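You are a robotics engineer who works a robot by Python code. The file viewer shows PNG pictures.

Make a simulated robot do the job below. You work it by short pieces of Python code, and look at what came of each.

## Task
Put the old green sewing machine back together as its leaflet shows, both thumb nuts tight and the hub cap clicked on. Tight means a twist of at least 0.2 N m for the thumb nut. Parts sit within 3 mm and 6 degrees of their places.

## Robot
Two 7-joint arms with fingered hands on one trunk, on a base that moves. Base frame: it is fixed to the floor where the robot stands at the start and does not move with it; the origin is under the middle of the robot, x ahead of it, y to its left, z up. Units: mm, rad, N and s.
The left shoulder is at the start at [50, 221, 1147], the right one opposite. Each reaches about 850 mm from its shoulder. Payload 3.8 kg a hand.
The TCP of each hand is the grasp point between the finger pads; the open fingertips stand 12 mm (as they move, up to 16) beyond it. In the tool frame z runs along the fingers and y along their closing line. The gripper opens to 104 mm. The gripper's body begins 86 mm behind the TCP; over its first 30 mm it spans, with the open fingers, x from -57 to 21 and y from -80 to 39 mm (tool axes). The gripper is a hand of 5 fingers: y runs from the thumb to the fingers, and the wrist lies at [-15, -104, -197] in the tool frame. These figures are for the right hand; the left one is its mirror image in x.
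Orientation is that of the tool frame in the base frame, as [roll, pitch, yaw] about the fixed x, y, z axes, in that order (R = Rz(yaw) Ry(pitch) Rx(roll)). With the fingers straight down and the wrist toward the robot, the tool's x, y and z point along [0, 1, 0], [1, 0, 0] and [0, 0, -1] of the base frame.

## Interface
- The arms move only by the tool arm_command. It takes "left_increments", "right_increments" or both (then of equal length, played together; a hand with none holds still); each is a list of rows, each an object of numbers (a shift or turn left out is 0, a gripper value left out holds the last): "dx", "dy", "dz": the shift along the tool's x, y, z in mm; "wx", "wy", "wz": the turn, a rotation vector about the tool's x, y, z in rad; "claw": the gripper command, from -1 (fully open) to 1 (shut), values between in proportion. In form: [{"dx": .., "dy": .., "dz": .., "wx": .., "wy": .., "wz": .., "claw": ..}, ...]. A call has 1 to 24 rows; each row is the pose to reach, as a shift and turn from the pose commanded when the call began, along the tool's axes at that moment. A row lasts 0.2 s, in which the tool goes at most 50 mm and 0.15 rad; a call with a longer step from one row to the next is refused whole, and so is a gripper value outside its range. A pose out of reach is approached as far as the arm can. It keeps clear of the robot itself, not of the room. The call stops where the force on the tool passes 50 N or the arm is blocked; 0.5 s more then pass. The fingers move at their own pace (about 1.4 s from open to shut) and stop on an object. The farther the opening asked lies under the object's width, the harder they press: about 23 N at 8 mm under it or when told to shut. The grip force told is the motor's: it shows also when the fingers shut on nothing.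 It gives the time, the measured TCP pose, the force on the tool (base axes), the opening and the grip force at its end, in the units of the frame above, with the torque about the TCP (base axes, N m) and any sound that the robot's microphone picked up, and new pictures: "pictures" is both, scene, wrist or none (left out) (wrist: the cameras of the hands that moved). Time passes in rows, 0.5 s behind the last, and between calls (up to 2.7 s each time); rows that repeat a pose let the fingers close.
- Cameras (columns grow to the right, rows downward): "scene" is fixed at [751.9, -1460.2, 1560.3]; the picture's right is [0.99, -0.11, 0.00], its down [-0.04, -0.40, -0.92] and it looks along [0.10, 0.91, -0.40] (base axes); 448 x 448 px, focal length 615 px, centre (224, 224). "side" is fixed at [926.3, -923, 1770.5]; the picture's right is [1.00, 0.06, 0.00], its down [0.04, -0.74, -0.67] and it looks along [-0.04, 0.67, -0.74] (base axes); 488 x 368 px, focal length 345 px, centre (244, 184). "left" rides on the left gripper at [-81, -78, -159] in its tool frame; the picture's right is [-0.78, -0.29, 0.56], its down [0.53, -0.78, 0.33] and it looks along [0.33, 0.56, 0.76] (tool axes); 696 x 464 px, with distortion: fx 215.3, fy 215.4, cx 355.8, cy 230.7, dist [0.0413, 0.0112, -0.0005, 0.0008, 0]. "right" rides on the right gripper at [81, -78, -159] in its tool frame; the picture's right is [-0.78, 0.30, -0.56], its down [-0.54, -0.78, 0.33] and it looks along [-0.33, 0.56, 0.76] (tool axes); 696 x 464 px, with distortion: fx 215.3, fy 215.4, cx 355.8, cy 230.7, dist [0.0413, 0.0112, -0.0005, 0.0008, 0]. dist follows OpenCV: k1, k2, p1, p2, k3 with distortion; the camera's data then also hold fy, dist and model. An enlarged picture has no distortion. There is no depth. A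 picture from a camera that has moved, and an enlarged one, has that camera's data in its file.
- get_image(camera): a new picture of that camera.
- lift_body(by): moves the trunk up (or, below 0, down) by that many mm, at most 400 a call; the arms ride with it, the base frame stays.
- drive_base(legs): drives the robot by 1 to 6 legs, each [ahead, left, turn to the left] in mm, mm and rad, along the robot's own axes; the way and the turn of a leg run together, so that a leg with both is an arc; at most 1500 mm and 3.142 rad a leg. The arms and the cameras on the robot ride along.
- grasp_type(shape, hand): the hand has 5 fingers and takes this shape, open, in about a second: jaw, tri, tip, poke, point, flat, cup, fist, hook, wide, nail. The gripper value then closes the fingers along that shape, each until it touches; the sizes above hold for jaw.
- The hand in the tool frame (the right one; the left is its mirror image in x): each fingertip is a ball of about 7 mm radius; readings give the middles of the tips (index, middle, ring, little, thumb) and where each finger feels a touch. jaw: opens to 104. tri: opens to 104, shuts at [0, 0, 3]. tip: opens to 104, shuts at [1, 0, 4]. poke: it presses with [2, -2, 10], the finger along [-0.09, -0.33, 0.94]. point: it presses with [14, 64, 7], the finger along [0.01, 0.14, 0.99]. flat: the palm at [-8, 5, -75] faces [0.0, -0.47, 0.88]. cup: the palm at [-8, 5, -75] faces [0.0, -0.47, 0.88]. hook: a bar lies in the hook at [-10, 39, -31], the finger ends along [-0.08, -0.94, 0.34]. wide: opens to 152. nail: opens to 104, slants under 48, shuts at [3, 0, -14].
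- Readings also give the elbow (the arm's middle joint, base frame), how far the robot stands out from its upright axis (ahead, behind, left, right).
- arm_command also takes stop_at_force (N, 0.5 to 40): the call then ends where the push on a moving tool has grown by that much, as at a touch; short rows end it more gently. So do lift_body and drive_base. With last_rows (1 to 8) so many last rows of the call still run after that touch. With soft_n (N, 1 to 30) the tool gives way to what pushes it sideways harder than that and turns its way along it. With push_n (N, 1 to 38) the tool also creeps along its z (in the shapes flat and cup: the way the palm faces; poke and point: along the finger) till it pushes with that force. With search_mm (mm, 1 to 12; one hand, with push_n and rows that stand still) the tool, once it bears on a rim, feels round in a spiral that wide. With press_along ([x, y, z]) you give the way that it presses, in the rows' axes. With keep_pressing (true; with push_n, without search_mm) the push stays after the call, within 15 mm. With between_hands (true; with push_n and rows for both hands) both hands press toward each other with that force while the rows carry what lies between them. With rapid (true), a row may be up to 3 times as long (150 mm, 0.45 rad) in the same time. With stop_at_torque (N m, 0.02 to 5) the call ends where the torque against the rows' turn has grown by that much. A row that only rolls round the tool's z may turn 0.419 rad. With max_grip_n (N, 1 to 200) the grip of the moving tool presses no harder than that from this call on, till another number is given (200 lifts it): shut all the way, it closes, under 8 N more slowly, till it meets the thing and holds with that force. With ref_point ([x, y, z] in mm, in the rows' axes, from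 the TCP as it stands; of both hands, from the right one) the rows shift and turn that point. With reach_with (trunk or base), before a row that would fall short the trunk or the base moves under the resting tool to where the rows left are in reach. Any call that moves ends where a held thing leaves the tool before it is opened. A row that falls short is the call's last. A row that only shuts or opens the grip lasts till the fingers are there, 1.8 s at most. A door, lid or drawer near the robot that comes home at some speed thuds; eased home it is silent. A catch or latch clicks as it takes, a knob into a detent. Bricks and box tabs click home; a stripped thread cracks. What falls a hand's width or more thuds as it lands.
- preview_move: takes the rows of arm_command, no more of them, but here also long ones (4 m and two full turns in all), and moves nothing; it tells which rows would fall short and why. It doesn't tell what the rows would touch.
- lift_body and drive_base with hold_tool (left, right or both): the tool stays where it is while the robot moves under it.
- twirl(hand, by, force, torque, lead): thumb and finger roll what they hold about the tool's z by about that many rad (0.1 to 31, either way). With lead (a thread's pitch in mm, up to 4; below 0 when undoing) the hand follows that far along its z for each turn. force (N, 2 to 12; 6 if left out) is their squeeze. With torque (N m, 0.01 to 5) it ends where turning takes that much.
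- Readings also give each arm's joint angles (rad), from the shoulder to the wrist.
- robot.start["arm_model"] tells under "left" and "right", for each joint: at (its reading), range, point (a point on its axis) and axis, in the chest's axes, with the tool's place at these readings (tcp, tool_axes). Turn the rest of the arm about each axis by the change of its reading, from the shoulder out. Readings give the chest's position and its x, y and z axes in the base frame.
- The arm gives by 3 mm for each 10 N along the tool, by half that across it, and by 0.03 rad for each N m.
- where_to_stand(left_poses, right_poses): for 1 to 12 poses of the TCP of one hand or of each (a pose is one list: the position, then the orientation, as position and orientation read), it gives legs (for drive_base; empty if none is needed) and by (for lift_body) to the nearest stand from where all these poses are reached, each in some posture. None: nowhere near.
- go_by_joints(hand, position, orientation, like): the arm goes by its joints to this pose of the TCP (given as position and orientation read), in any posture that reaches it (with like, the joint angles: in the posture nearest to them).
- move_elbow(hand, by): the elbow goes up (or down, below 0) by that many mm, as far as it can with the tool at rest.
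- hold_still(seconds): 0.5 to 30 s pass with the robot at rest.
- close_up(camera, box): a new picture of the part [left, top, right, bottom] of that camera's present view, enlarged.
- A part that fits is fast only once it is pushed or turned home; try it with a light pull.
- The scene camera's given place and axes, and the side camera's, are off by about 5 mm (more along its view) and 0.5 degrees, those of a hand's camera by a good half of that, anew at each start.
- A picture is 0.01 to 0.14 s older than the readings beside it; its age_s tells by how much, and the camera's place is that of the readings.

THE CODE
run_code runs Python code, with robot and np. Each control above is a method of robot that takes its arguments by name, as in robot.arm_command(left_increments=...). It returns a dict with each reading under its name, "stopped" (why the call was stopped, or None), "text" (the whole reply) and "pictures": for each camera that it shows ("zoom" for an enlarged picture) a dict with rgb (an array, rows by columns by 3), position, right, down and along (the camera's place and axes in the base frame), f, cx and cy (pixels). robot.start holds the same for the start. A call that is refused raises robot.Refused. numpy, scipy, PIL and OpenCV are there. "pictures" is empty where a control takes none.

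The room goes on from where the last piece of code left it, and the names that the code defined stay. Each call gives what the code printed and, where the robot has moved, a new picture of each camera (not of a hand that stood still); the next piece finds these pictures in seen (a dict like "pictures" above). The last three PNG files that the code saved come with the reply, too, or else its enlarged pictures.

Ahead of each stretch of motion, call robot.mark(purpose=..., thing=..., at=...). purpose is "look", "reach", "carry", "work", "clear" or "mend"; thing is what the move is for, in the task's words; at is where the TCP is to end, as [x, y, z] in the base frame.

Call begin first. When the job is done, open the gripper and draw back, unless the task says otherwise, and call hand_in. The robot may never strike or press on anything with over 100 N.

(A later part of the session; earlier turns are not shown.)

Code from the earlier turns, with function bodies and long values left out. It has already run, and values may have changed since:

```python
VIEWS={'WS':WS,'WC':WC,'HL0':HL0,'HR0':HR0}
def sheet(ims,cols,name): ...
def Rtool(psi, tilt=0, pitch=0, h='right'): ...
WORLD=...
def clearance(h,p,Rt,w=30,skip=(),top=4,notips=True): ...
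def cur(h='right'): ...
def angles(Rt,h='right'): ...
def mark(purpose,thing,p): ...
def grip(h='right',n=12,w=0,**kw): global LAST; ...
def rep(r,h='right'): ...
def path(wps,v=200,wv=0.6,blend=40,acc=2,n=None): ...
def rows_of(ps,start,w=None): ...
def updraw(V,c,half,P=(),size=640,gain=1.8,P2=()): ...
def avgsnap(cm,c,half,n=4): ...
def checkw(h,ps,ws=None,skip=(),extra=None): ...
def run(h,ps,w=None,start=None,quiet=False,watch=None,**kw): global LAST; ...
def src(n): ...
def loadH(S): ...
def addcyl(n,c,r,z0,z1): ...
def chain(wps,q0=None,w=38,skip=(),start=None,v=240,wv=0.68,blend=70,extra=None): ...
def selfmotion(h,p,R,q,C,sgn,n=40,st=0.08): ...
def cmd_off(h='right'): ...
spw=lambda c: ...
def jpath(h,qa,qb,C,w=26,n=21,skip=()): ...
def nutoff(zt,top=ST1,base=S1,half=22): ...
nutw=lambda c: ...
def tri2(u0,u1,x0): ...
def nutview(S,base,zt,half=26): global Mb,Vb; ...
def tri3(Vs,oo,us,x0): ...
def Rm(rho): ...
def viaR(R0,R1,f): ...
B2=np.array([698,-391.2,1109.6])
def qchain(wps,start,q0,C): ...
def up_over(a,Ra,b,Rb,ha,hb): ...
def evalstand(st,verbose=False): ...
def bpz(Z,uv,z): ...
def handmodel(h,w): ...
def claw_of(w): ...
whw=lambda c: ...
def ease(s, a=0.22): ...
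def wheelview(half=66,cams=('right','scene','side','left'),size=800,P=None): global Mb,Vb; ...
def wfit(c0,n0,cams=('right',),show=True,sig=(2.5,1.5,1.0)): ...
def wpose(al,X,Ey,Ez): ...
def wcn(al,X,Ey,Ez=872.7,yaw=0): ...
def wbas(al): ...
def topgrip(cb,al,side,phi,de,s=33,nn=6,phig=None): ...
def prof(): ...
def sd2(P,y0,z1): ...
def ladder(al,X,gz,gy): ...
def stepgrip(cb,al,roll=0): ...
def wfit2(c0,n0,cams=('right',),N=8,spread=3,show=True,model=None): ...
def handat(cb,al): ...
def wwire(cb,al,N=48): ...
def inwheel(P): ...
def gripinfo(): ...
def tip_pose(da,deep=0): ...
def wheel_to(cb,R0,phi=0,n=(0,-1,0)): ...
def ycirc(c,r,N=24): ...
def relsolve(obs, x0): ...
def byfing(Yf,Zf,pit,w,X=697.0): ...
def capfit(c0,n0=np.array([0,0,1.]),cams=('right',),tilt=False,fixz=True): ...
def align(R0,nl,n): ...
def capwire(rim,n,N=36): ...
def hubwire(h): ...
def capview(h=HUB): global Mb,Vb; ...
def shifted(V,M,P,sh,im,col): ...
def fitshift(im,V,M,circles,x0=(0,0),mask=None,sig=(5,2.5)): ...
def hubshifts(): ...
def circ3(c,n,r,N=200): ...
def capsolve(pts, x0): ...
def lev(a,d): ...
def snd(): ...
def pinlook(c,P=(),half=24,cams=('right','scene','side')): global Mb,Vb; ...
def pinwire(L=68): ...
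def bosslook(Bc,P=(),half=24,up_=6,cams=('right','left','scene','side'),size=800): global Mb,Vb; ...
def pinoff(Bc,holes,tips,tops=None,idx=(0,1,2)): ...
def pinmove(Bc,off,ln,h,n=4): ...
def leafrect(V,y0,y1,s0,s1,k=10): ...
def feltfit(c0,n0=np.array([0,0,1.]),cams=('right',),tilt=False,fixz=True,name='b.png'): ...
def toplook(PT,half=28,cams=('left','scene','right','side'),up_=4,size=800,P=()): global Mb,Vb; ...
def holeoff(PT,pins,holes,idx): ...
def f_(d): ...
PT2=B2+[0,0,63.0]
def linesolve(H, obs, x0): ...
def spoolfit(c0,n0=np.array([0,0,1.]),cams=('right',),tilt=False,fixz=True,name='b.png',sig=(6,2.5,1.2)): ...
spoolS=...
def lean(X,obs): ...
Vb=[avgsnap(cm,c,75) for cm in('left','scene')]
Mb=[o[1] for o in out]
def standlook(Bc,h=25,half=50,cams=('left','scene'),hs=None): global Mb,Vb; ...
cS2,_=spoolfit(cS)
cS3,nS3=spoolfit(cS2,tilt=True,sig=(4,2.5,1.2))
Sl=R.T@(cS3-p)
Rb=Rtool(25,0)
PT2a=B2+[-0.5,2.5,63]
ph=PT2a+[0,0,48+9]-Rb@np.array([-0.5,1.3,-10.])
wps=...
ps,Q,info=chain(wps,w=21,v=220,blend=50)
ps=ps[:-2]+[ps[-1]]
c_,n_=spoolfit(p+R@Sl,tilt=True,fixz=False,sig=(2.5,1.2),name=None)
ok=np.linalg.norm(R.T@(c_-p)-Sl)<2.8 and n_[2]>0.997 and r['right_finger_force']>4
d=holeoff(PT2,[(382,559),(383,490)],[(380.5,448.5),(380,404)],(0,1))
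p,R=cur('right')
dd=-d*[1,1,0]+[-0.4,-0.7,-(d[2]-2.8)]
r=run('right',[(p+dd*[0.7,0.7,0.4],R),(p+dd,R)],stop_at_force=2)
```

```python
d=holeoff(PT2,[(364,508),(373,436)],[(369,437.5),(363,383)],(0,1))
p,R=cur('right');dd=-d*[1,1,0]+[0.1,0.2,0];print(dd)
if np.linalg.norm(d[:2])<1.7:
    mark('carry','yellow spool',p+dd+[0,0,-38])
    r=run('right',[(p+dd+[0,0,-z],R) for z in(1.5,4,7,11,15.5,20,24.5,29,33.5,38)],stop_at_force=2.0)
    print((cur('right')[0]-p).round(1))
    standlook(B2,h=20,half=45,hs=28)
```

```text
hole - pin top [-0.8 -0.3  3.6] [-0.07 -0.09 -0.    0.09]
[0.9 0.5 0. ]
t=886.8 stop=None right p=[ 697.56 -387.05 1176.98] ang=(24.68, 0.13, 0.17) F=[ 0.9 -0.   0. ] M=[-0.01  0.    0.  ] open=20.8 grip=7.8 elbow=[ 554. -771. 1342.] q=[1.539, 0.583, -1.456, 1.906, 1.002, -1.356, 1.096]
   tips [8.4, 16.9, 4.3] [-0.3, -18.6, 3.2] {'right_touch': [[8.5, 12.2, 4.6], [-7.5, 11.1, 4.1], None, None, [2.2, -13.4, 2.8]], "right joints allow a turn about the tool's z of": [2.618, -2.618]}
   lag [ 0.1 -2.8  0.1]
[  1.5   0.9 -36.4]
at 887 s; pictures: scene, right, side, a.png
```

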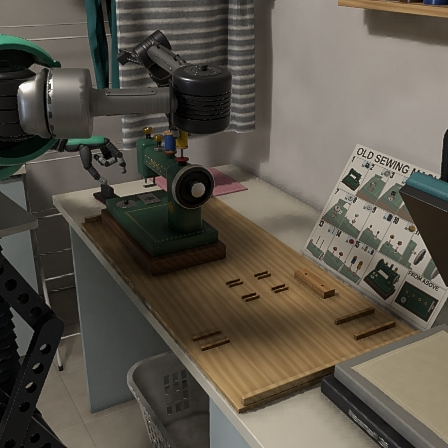

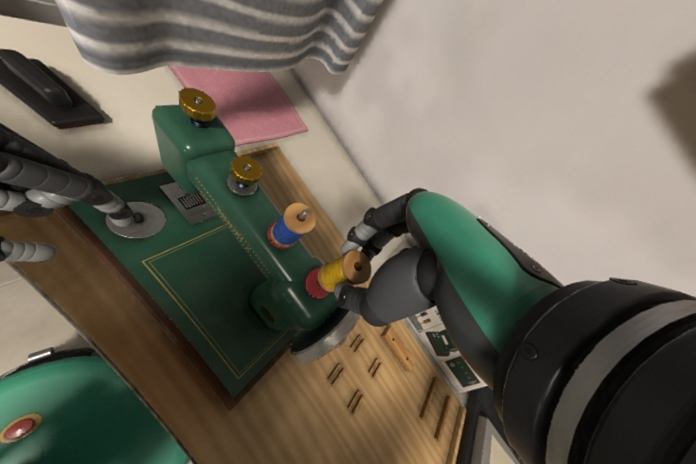

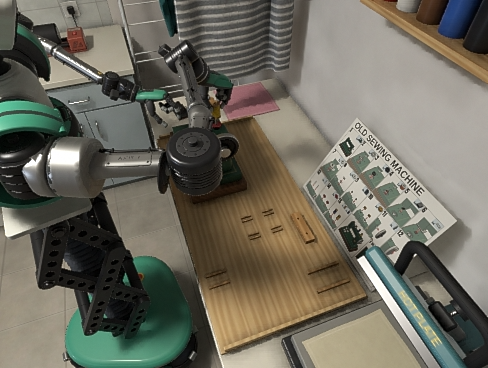

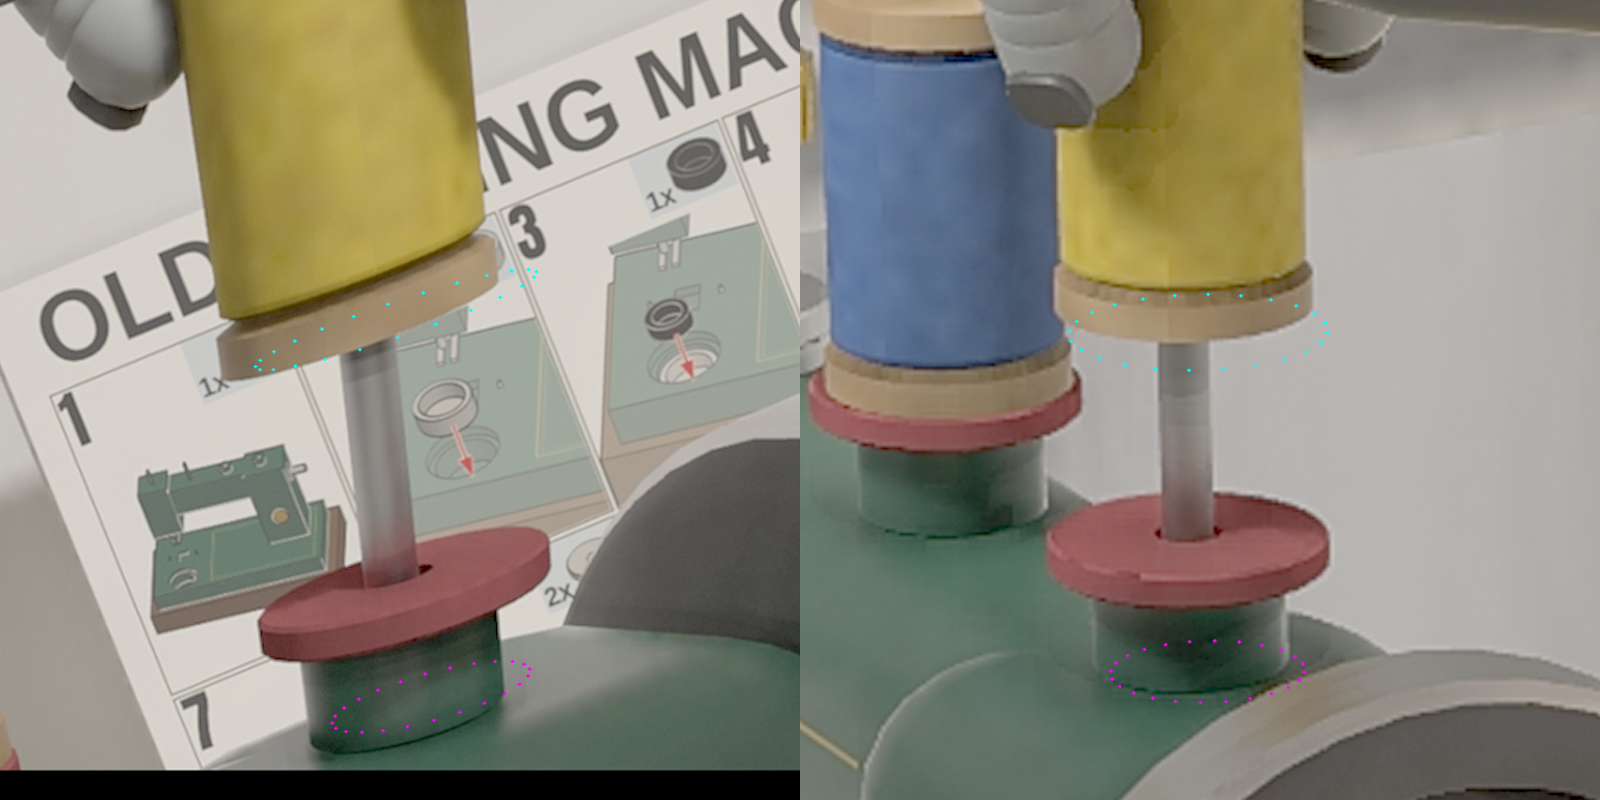

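```python
A=B2+[0,0,-12]
x,res=relsolve([(Vb[0],Mb[0],A,(407.5,716),(360,324)),(Vb[1],Mb[1],A,(390.5,661),(384,307))],B2+[0,0,28]);o=x-B2;print(o,res)
lean(B2+[0,0,10],[(0,(391,575),(368,350)),(1,(388,530),(384,350))])
p,R=cur('right');dd=-o*[1,1,0]+[0.2,0.2,0];gap=o[2]-3.6+0.6;print(dd,gap)
if np.linalg.norm(dd)<2.5:
    mark('carry','yellow spool',p+dd+[0,0,-gap])
    r=run('right',[(p+dd*f+[0,0,-z],R) for f,z in((0.3,4.5),(0.6,9),(0.9,13.5),(1,18),(1,gap-5),(1,gap-2.8),(1,gap-1.3),(1,gap))],stop_at_force=2.2)
    print((cur('right')[0]-p).round(1))
    standlook(B2,h=28,half=48,hs=3.6)
```

```text
[ 0.7  0.6 29.6] [ 0.12  0.17  0.02 -0.21]
lean deg [0.3 0.1] [ 0. -0.]
[-0.5 -0.4  0. ] 26.600000000000136
t=888.8 stop=None right p=[ 695.14 -389.08 1151.07] ang=(24.66, 0.12, 0.17) F=[ 0.6 -0.4  1.2] M=[0.06 0.02 0.  ] open=20.0 grip=7.9 elbow=[ 554. -770. 1335.] q=[1.531, 0.592, -1.51, 1.916, 0.969, -1.312, 1.127]
   tips [8.4, 16.9, 4.3] [-0.3, -18.6, 3.2] {'right_touch': [[7.8, 12.4, 4.1], [-7.5, 10.7, 4.1], None, None, [2.6, -14.7, 3.3]], "right joints allow a turn about the tool's z of": [2.443, -2.967]}
   lag [ 2.1 -1.4 -1. ]
[ -2.4  -2.  -25.9]
at 889 s; pictures: scene, right, side, a.png
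```

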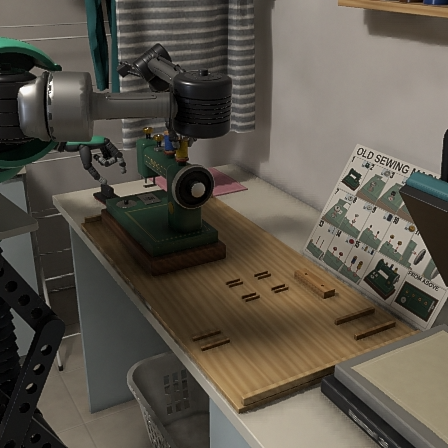

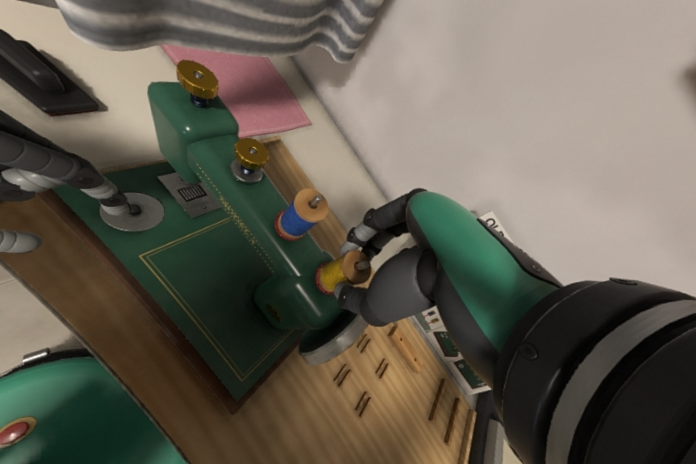

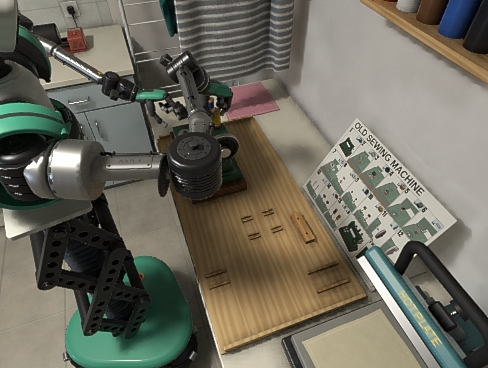

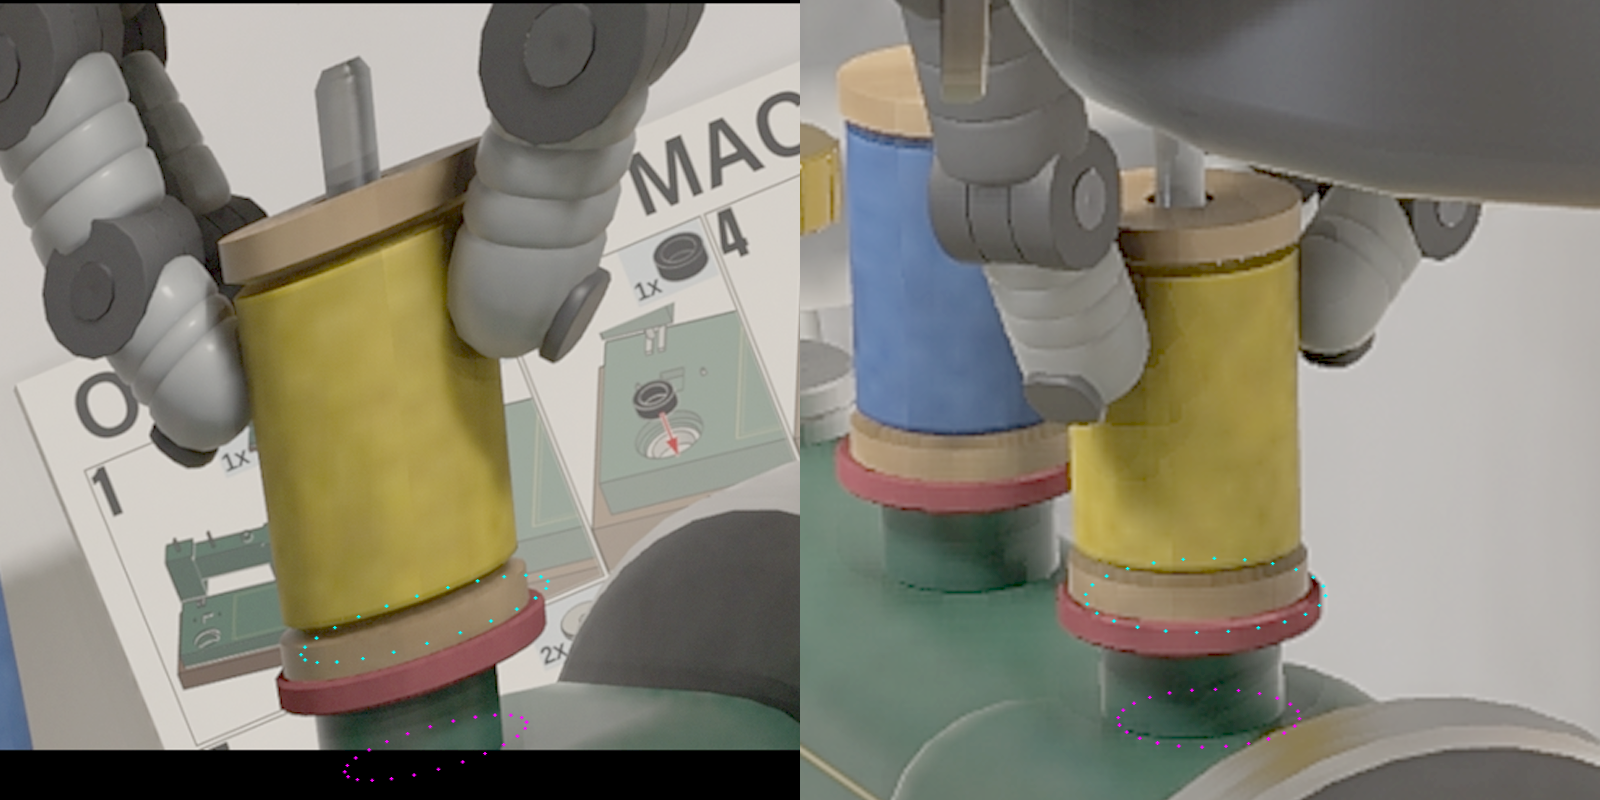

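```python
p,R=cur('right')
mark('clear','yellow spool',p+[0,0,70])
LAST=robot.arm_command(right_increments=[{'claw':claw_of(48)}]);rep(LAST,'right')
addcyl('yellow',B2,14.6,1113,1161.6)
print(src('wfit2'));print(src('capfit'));print(list(VIEWS.keys())[-20:])
tl=[]
for cm,c,hf in(('left',np.array([698,-440,1063.]),75),('right',np.array([698,-440,1070.]),75),('left',np.array([660,-195,945.]),70),('right',np.array([660,-195,945.]),70)):
    tl.append(updraw(avgsnap(cm,c,hf*1.4),c,hf,size=800,gain=2.0)[0])
sheet(tl,2,'a.png')
```

```text
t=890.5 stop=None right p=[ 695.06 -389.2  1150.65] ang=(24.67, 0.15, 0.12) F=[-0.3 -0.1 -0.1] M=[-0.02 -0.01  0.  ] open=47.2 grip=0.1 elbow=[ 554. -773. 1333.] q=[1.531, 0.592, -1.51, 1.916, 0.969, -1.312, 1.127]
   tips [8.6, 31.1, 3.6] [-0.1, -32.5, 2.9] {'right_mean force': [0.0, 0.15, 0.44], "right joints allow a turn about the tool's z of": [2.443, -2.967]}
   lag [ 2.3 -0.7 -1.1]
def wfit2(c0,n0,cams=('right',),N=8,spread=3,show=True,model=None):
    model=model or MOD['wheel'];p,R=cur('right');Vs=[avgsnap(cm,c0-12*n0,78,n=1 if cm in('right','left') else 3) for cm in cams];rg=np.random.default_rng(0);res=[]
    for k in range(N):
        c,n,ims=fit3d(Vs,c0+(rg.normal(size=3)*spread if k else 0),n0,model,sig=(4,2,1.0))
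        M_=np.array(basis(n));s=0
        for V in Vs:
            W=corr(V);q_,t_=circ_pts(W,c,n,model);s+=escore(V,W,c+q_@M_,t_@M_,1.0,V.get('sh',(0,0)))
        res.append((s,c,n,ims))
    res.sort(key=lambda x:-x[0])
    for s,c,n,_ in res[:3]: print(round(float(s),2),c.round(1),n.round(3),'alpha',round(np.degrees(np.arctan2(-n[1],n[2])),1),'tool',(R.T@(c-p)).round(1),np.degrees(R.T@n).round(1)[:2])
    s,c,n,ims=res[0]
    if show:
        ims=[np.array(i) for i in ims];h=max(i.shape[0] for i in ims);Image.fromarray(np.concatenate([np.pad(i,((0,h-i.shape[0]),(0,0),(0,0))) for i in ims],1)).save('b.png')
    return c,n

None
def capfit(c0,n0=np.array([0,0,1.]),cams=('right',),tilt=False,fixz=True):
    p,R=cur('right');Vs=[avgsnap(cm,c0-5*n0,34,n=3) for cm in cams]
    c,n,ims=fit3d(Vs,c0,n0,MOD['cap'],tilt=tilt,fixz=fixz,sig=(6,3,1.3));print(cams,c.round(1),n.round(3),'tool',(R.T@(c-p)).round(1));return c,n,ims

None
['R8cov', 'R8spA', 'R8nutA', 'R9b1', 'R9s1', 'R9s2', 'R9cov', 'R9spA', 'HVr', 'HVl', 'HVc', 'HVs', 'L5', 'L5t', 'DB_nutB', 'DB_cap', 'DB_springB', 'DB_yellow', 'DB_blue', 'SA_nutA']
at 891 s; pictures: scene, right, side, a.png
```

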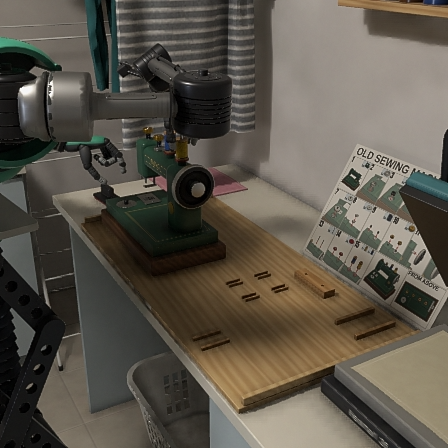

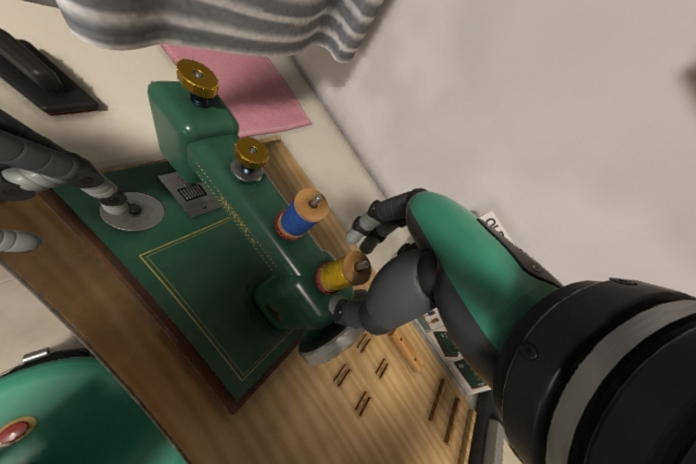

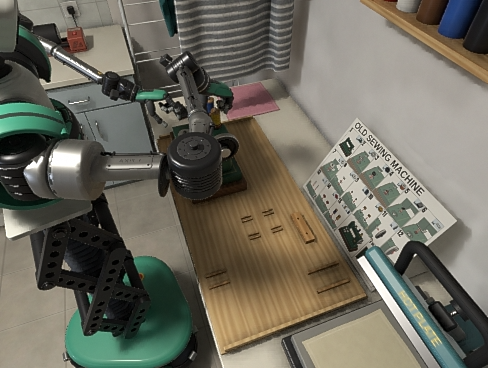

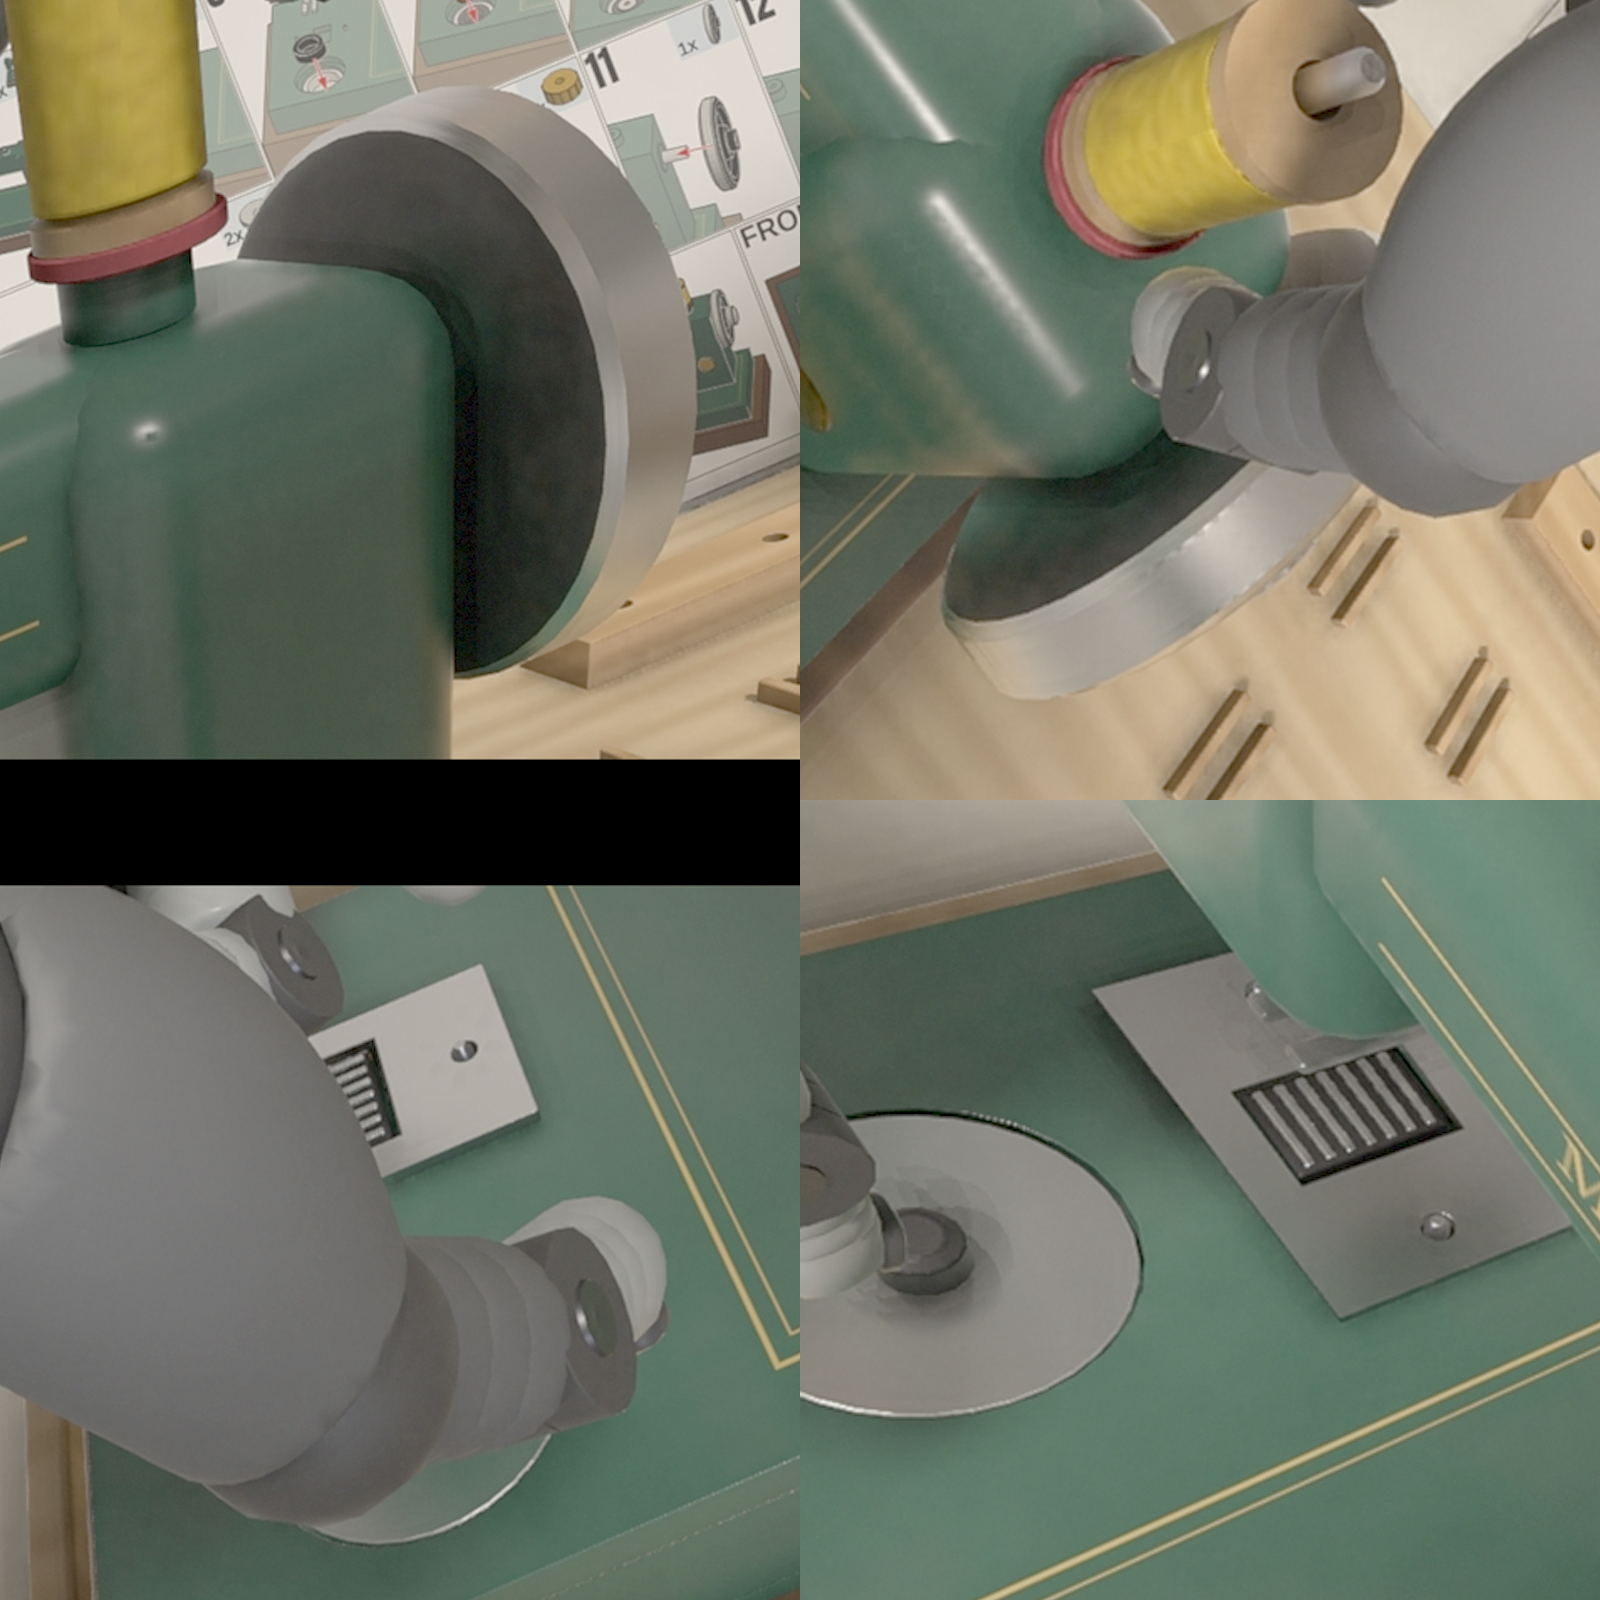

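```python
p,R=cur('right');pl,Rl=cur('left');print(pl,angles(Rl,'left'))
print('left now',clearance('left',pl,Rl,39,(),top=4,notips=False),clearance('left',pl,Rl,104,(),top=4,notips=False))
for e,psi in(((660,-480,1245),25),((640,-480,1240),25),((680,-490,1250),25),((700,-620,1180),20)):
    ps,Q,info=chain([(p+[0,0,70],R),(np.array(e,float),Rtool(psi,0))],w=48,blend=30,v=200);print(e,info,clearance('right',np.array(e,float),Rtool(psi,0),104,(),top=2))
for dl in((-60,0,30),(-70,20,0),(-50,40,20),(-80,0,-10),(-40,0,60)):
    psl=path([(pl,Rl),(pl+dl,Rl)],v=100);print(dl);checkw('left',psl);print(clearance('left',pl+dl,Rl,104,(),top=2,notips=False))
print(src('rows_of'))
```

```text
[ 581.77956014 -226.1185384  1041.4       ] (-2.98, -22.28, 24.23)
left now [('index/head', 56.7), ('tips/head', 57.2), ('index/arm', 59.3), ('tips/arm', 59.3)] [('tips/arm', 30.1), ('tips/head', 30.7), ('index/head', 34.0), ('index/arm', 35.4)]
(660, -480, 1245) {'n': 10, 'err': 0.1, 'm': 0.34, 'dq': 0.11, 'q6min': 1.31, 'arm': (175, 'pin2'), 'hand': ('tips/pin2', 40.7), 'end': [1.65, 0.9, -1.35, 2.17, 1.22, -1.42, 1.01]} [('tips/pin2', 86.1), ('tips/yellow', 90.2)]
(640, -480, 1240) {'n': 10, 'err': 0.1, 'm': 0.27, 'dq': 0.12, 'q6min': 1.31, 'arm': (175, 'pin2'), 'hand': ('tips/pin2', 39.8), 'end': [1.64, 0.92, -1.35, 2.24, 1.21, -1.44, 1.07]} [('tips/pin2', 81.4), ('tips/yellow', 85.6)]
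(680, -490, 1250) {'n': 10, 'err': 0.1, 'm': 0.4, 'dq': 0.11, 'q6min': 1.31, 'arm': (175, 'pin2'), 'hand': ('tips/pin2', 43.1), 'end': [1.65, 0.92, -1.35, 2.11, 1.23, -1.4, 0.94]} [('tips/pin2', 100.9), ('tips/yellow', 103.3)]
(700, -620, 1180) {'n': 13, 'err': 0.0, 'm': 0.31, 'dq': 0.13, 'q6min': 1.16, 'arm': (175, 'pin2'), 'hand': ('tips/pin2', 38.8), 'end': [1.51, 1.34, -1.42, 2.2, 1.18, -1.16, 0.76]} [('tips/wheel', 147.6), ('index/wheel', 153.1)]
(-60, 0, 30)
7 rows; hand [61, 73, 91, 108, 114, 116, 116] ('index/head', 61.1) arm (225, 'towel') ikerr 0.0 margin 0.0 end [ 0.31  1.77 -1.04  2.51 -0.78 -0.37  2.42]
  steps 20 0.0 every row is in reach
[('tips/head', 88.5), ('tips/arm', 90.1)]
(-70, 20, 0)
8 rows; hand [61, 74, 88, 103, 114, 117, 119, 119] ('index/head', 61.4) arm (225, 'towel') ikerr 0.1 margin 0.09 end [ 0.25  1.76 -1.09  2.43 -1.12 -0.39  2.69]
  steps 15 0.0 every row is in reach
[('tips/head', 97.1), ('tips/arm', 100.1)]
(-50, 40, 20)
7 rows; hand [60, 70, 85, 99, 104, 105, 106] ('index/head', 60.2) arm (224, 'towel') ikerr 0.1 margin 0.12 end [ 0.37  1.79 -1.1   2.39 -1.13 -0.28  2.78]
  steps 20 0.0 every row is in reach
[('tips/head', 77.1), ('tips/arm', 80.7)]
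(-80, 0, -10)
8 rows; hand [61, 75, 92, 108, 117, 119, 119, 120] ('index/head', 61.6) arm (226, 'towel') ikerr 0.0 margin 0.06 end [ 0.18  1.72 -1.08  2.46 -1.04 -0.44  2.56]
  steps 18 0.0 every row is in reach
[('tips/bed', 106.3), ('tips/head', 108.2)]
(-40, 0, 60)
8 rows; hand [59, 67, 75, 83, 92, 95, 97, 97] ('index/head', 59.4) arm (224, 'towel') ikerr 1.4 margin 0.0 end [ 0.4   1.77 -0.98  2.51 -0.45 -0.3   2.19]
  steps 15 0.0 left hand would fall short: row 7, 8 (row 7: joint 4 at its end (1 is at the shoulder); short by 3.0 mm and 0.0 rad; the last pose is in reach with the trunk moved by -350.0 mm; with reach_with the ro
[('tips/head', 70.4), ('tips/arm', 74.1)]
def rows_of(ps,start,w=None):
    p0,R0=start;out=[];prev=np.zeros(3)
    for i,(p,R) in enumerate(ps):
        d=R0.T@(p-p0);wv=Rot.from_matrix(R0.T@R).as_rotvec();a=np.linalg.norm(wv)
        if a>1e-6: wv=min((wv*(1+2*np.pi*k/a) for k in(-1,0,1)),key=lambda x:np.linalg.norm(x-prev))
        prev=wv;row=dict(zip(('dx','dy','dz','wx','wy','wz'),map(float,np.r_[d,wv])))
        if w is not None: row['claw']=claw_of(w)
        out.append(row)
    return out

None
at 891 s; pictures: scene, side
```

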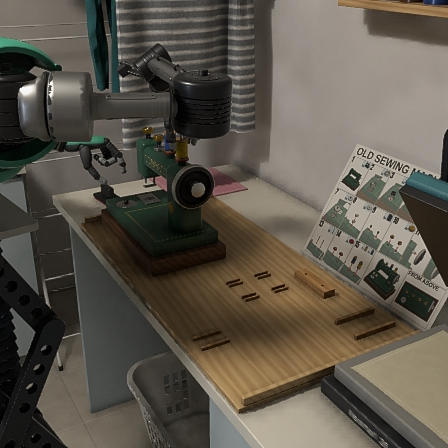

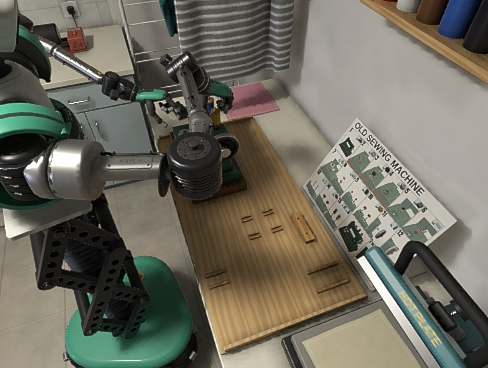

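```python
p,R=cur('right');pl,Rl=cur('left')
e=np.array([672,-488,1262.])
ps,Q,info=chain([(p+[0,0,72],R),(e,Rtool(25,0))],w=48,blend=30,v=190);print(info)
n=len(ps);s=[(1-np.cos(np.pi*(i+1)/n))/2 for i in range(n)]
psl=[(pl+np.array([-64,10,-4.])*f,Rl) for f in s]
wr=[48 if a[2]<p[2]+45 else 104 for a,_ in ps];wl=[39 if f<0.25 else 90 for f in s]
checkw('right',ps,wr);checkw('left',psl,wl)
rr=rows_of(ps,(p,R));rl=rows_of(psl,(pl,Rl))
for row,w in zip(rr,wr): row['claw']=float(1-w/52)
for row,w in zip(rl,wl): row['claw']=float(1-w/52)
mark('clear','yellow spool',e)
LAST=robot.arm_command(right_increments=rr,left_increments=rl);rep(LAST,'right');print(LAST['left_opening'],cur('left')[0],LAST['left_wrist_force'],[k for k in LAST if 'sound' in k])
```

```text
{'n': 10, 'err': 0.1, 'm': 0.39, 'dq': 0.11, 'q6min': 1.31, 'arm': (175, 'pin2'), 'hand': ('tips/pin2', 45.5), 'end': [1.67, 0.91, -1.33, 2.12, 1.26, -1.43, 0.96]}
10 rows; hand [5, 9, 32, 52, 67, 89, 99, 103, 105, 106] ('tips/yellow', 5.7) arm (175, 'pin2') ikerr 0.1 margin 0.4 end [ 1.68  0.9  -1.32  2.12  1.27 -1.45  0.95]
  steps 37 0.002 every row is in reach
10 rows; hand [58, 62, 69, 72, 75, 78, 84, 91, 96, 97] ('index/head', 58.3) arm (222, 'towel') ikerr 0.0 margin 0.09 end [ 0.23  1.71 -1.07  2.42 -1.   -0.39  2.56]
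  steps 10 0.0 every row is in reach
t=893.0 stop=None right p=[ 673.29 -488.6  1260.26] ang=(25.09, -0.11, -0.19) F=[ 0.7 -0.3 -0.2] M=[ 0.01  0.02 -0.03] open=96.8 grip=0.1 elbow=[ 511. -856. 1370.] q=[1.66, 0.908, -1.304, 2.114, 1.271, -1.445, 0.941]
   tips [7.5, 53.7, 3.7] [-0.2, -58.2, 1.2] {"right joints allow a turn about the tool's z of": [2.618, -3.491]}
   lag [ 1.2 -0.5  1.7]
92.0 [ 515.67174276 -216.91764272 1037.3       ] [0.0, -0.2, 0.1] []
at 893 s; pictures: scene, right, left, side
```

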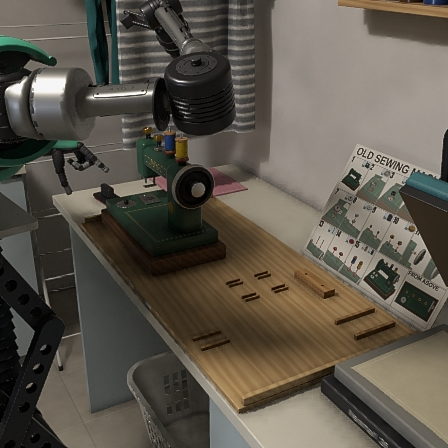

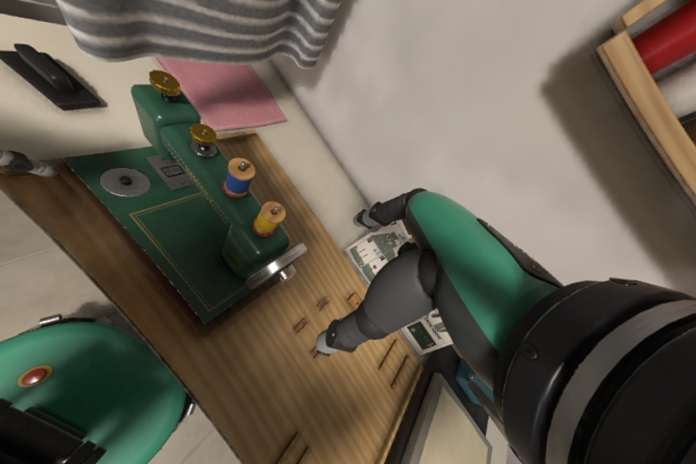

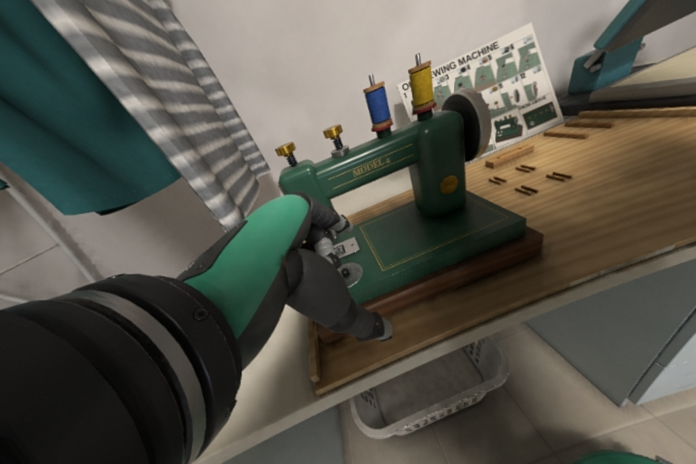

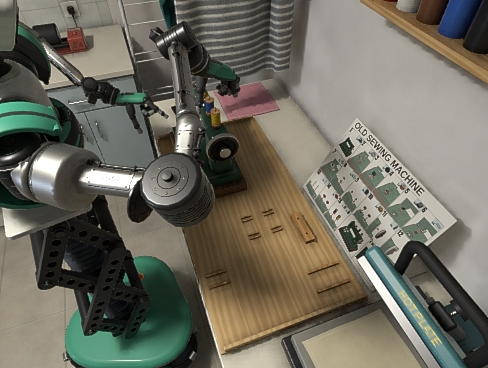

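```python
tl=[]
for cm,c,hf in(('right',np.array([698,-448,1068.]),70),('scene',np.array([698,-448,1063.]),70),('left',np.array([698,-358,1138.]),62),('scene',np.array([698,-358,1138.]),62)):
    tl.append(updraw(avgsnap(cm,c,hf*1.5),c,hf,size=800,gain=2.0)[0])
sheet(tl,2,'a.png')
n1=(np.array(WORLD['nut1'][0])+WORLD['nut1'][1])/2;n2=(np.array(WORLD['nut2'][0])+WORLD['nut2'][1])/2;print(n1,n2)
tl=[]
for cm,c,hf in(('left',n1-[0,0,12],36),('left',n2-[0,0,12],36),('right',np.array([660,-195,945.]),75),('scene',np.array([660,-195,945.]),75)):
    tl.append(updraw(avgsnap(cm,c,hf*1.5),c,hf,size=800,gain=2.0)[0])
sheet(tl,2,'b.png')
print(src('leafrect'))
```

```text
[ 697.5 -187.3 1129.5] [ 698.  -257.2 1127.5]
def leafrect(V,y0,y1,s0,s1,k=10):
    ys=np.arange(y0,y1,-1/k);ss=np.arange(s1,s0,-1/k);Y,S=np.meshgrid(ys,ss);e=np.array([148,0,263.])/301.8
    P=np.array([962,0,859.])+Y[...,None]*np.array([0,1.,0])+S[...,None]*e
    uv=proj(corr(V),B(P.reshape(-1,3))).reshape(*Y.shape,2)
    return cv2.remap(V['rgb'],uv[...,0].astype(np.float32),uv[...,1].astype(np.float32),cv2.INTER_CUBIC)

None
at 898 s; pictures: a.png, b.png
```

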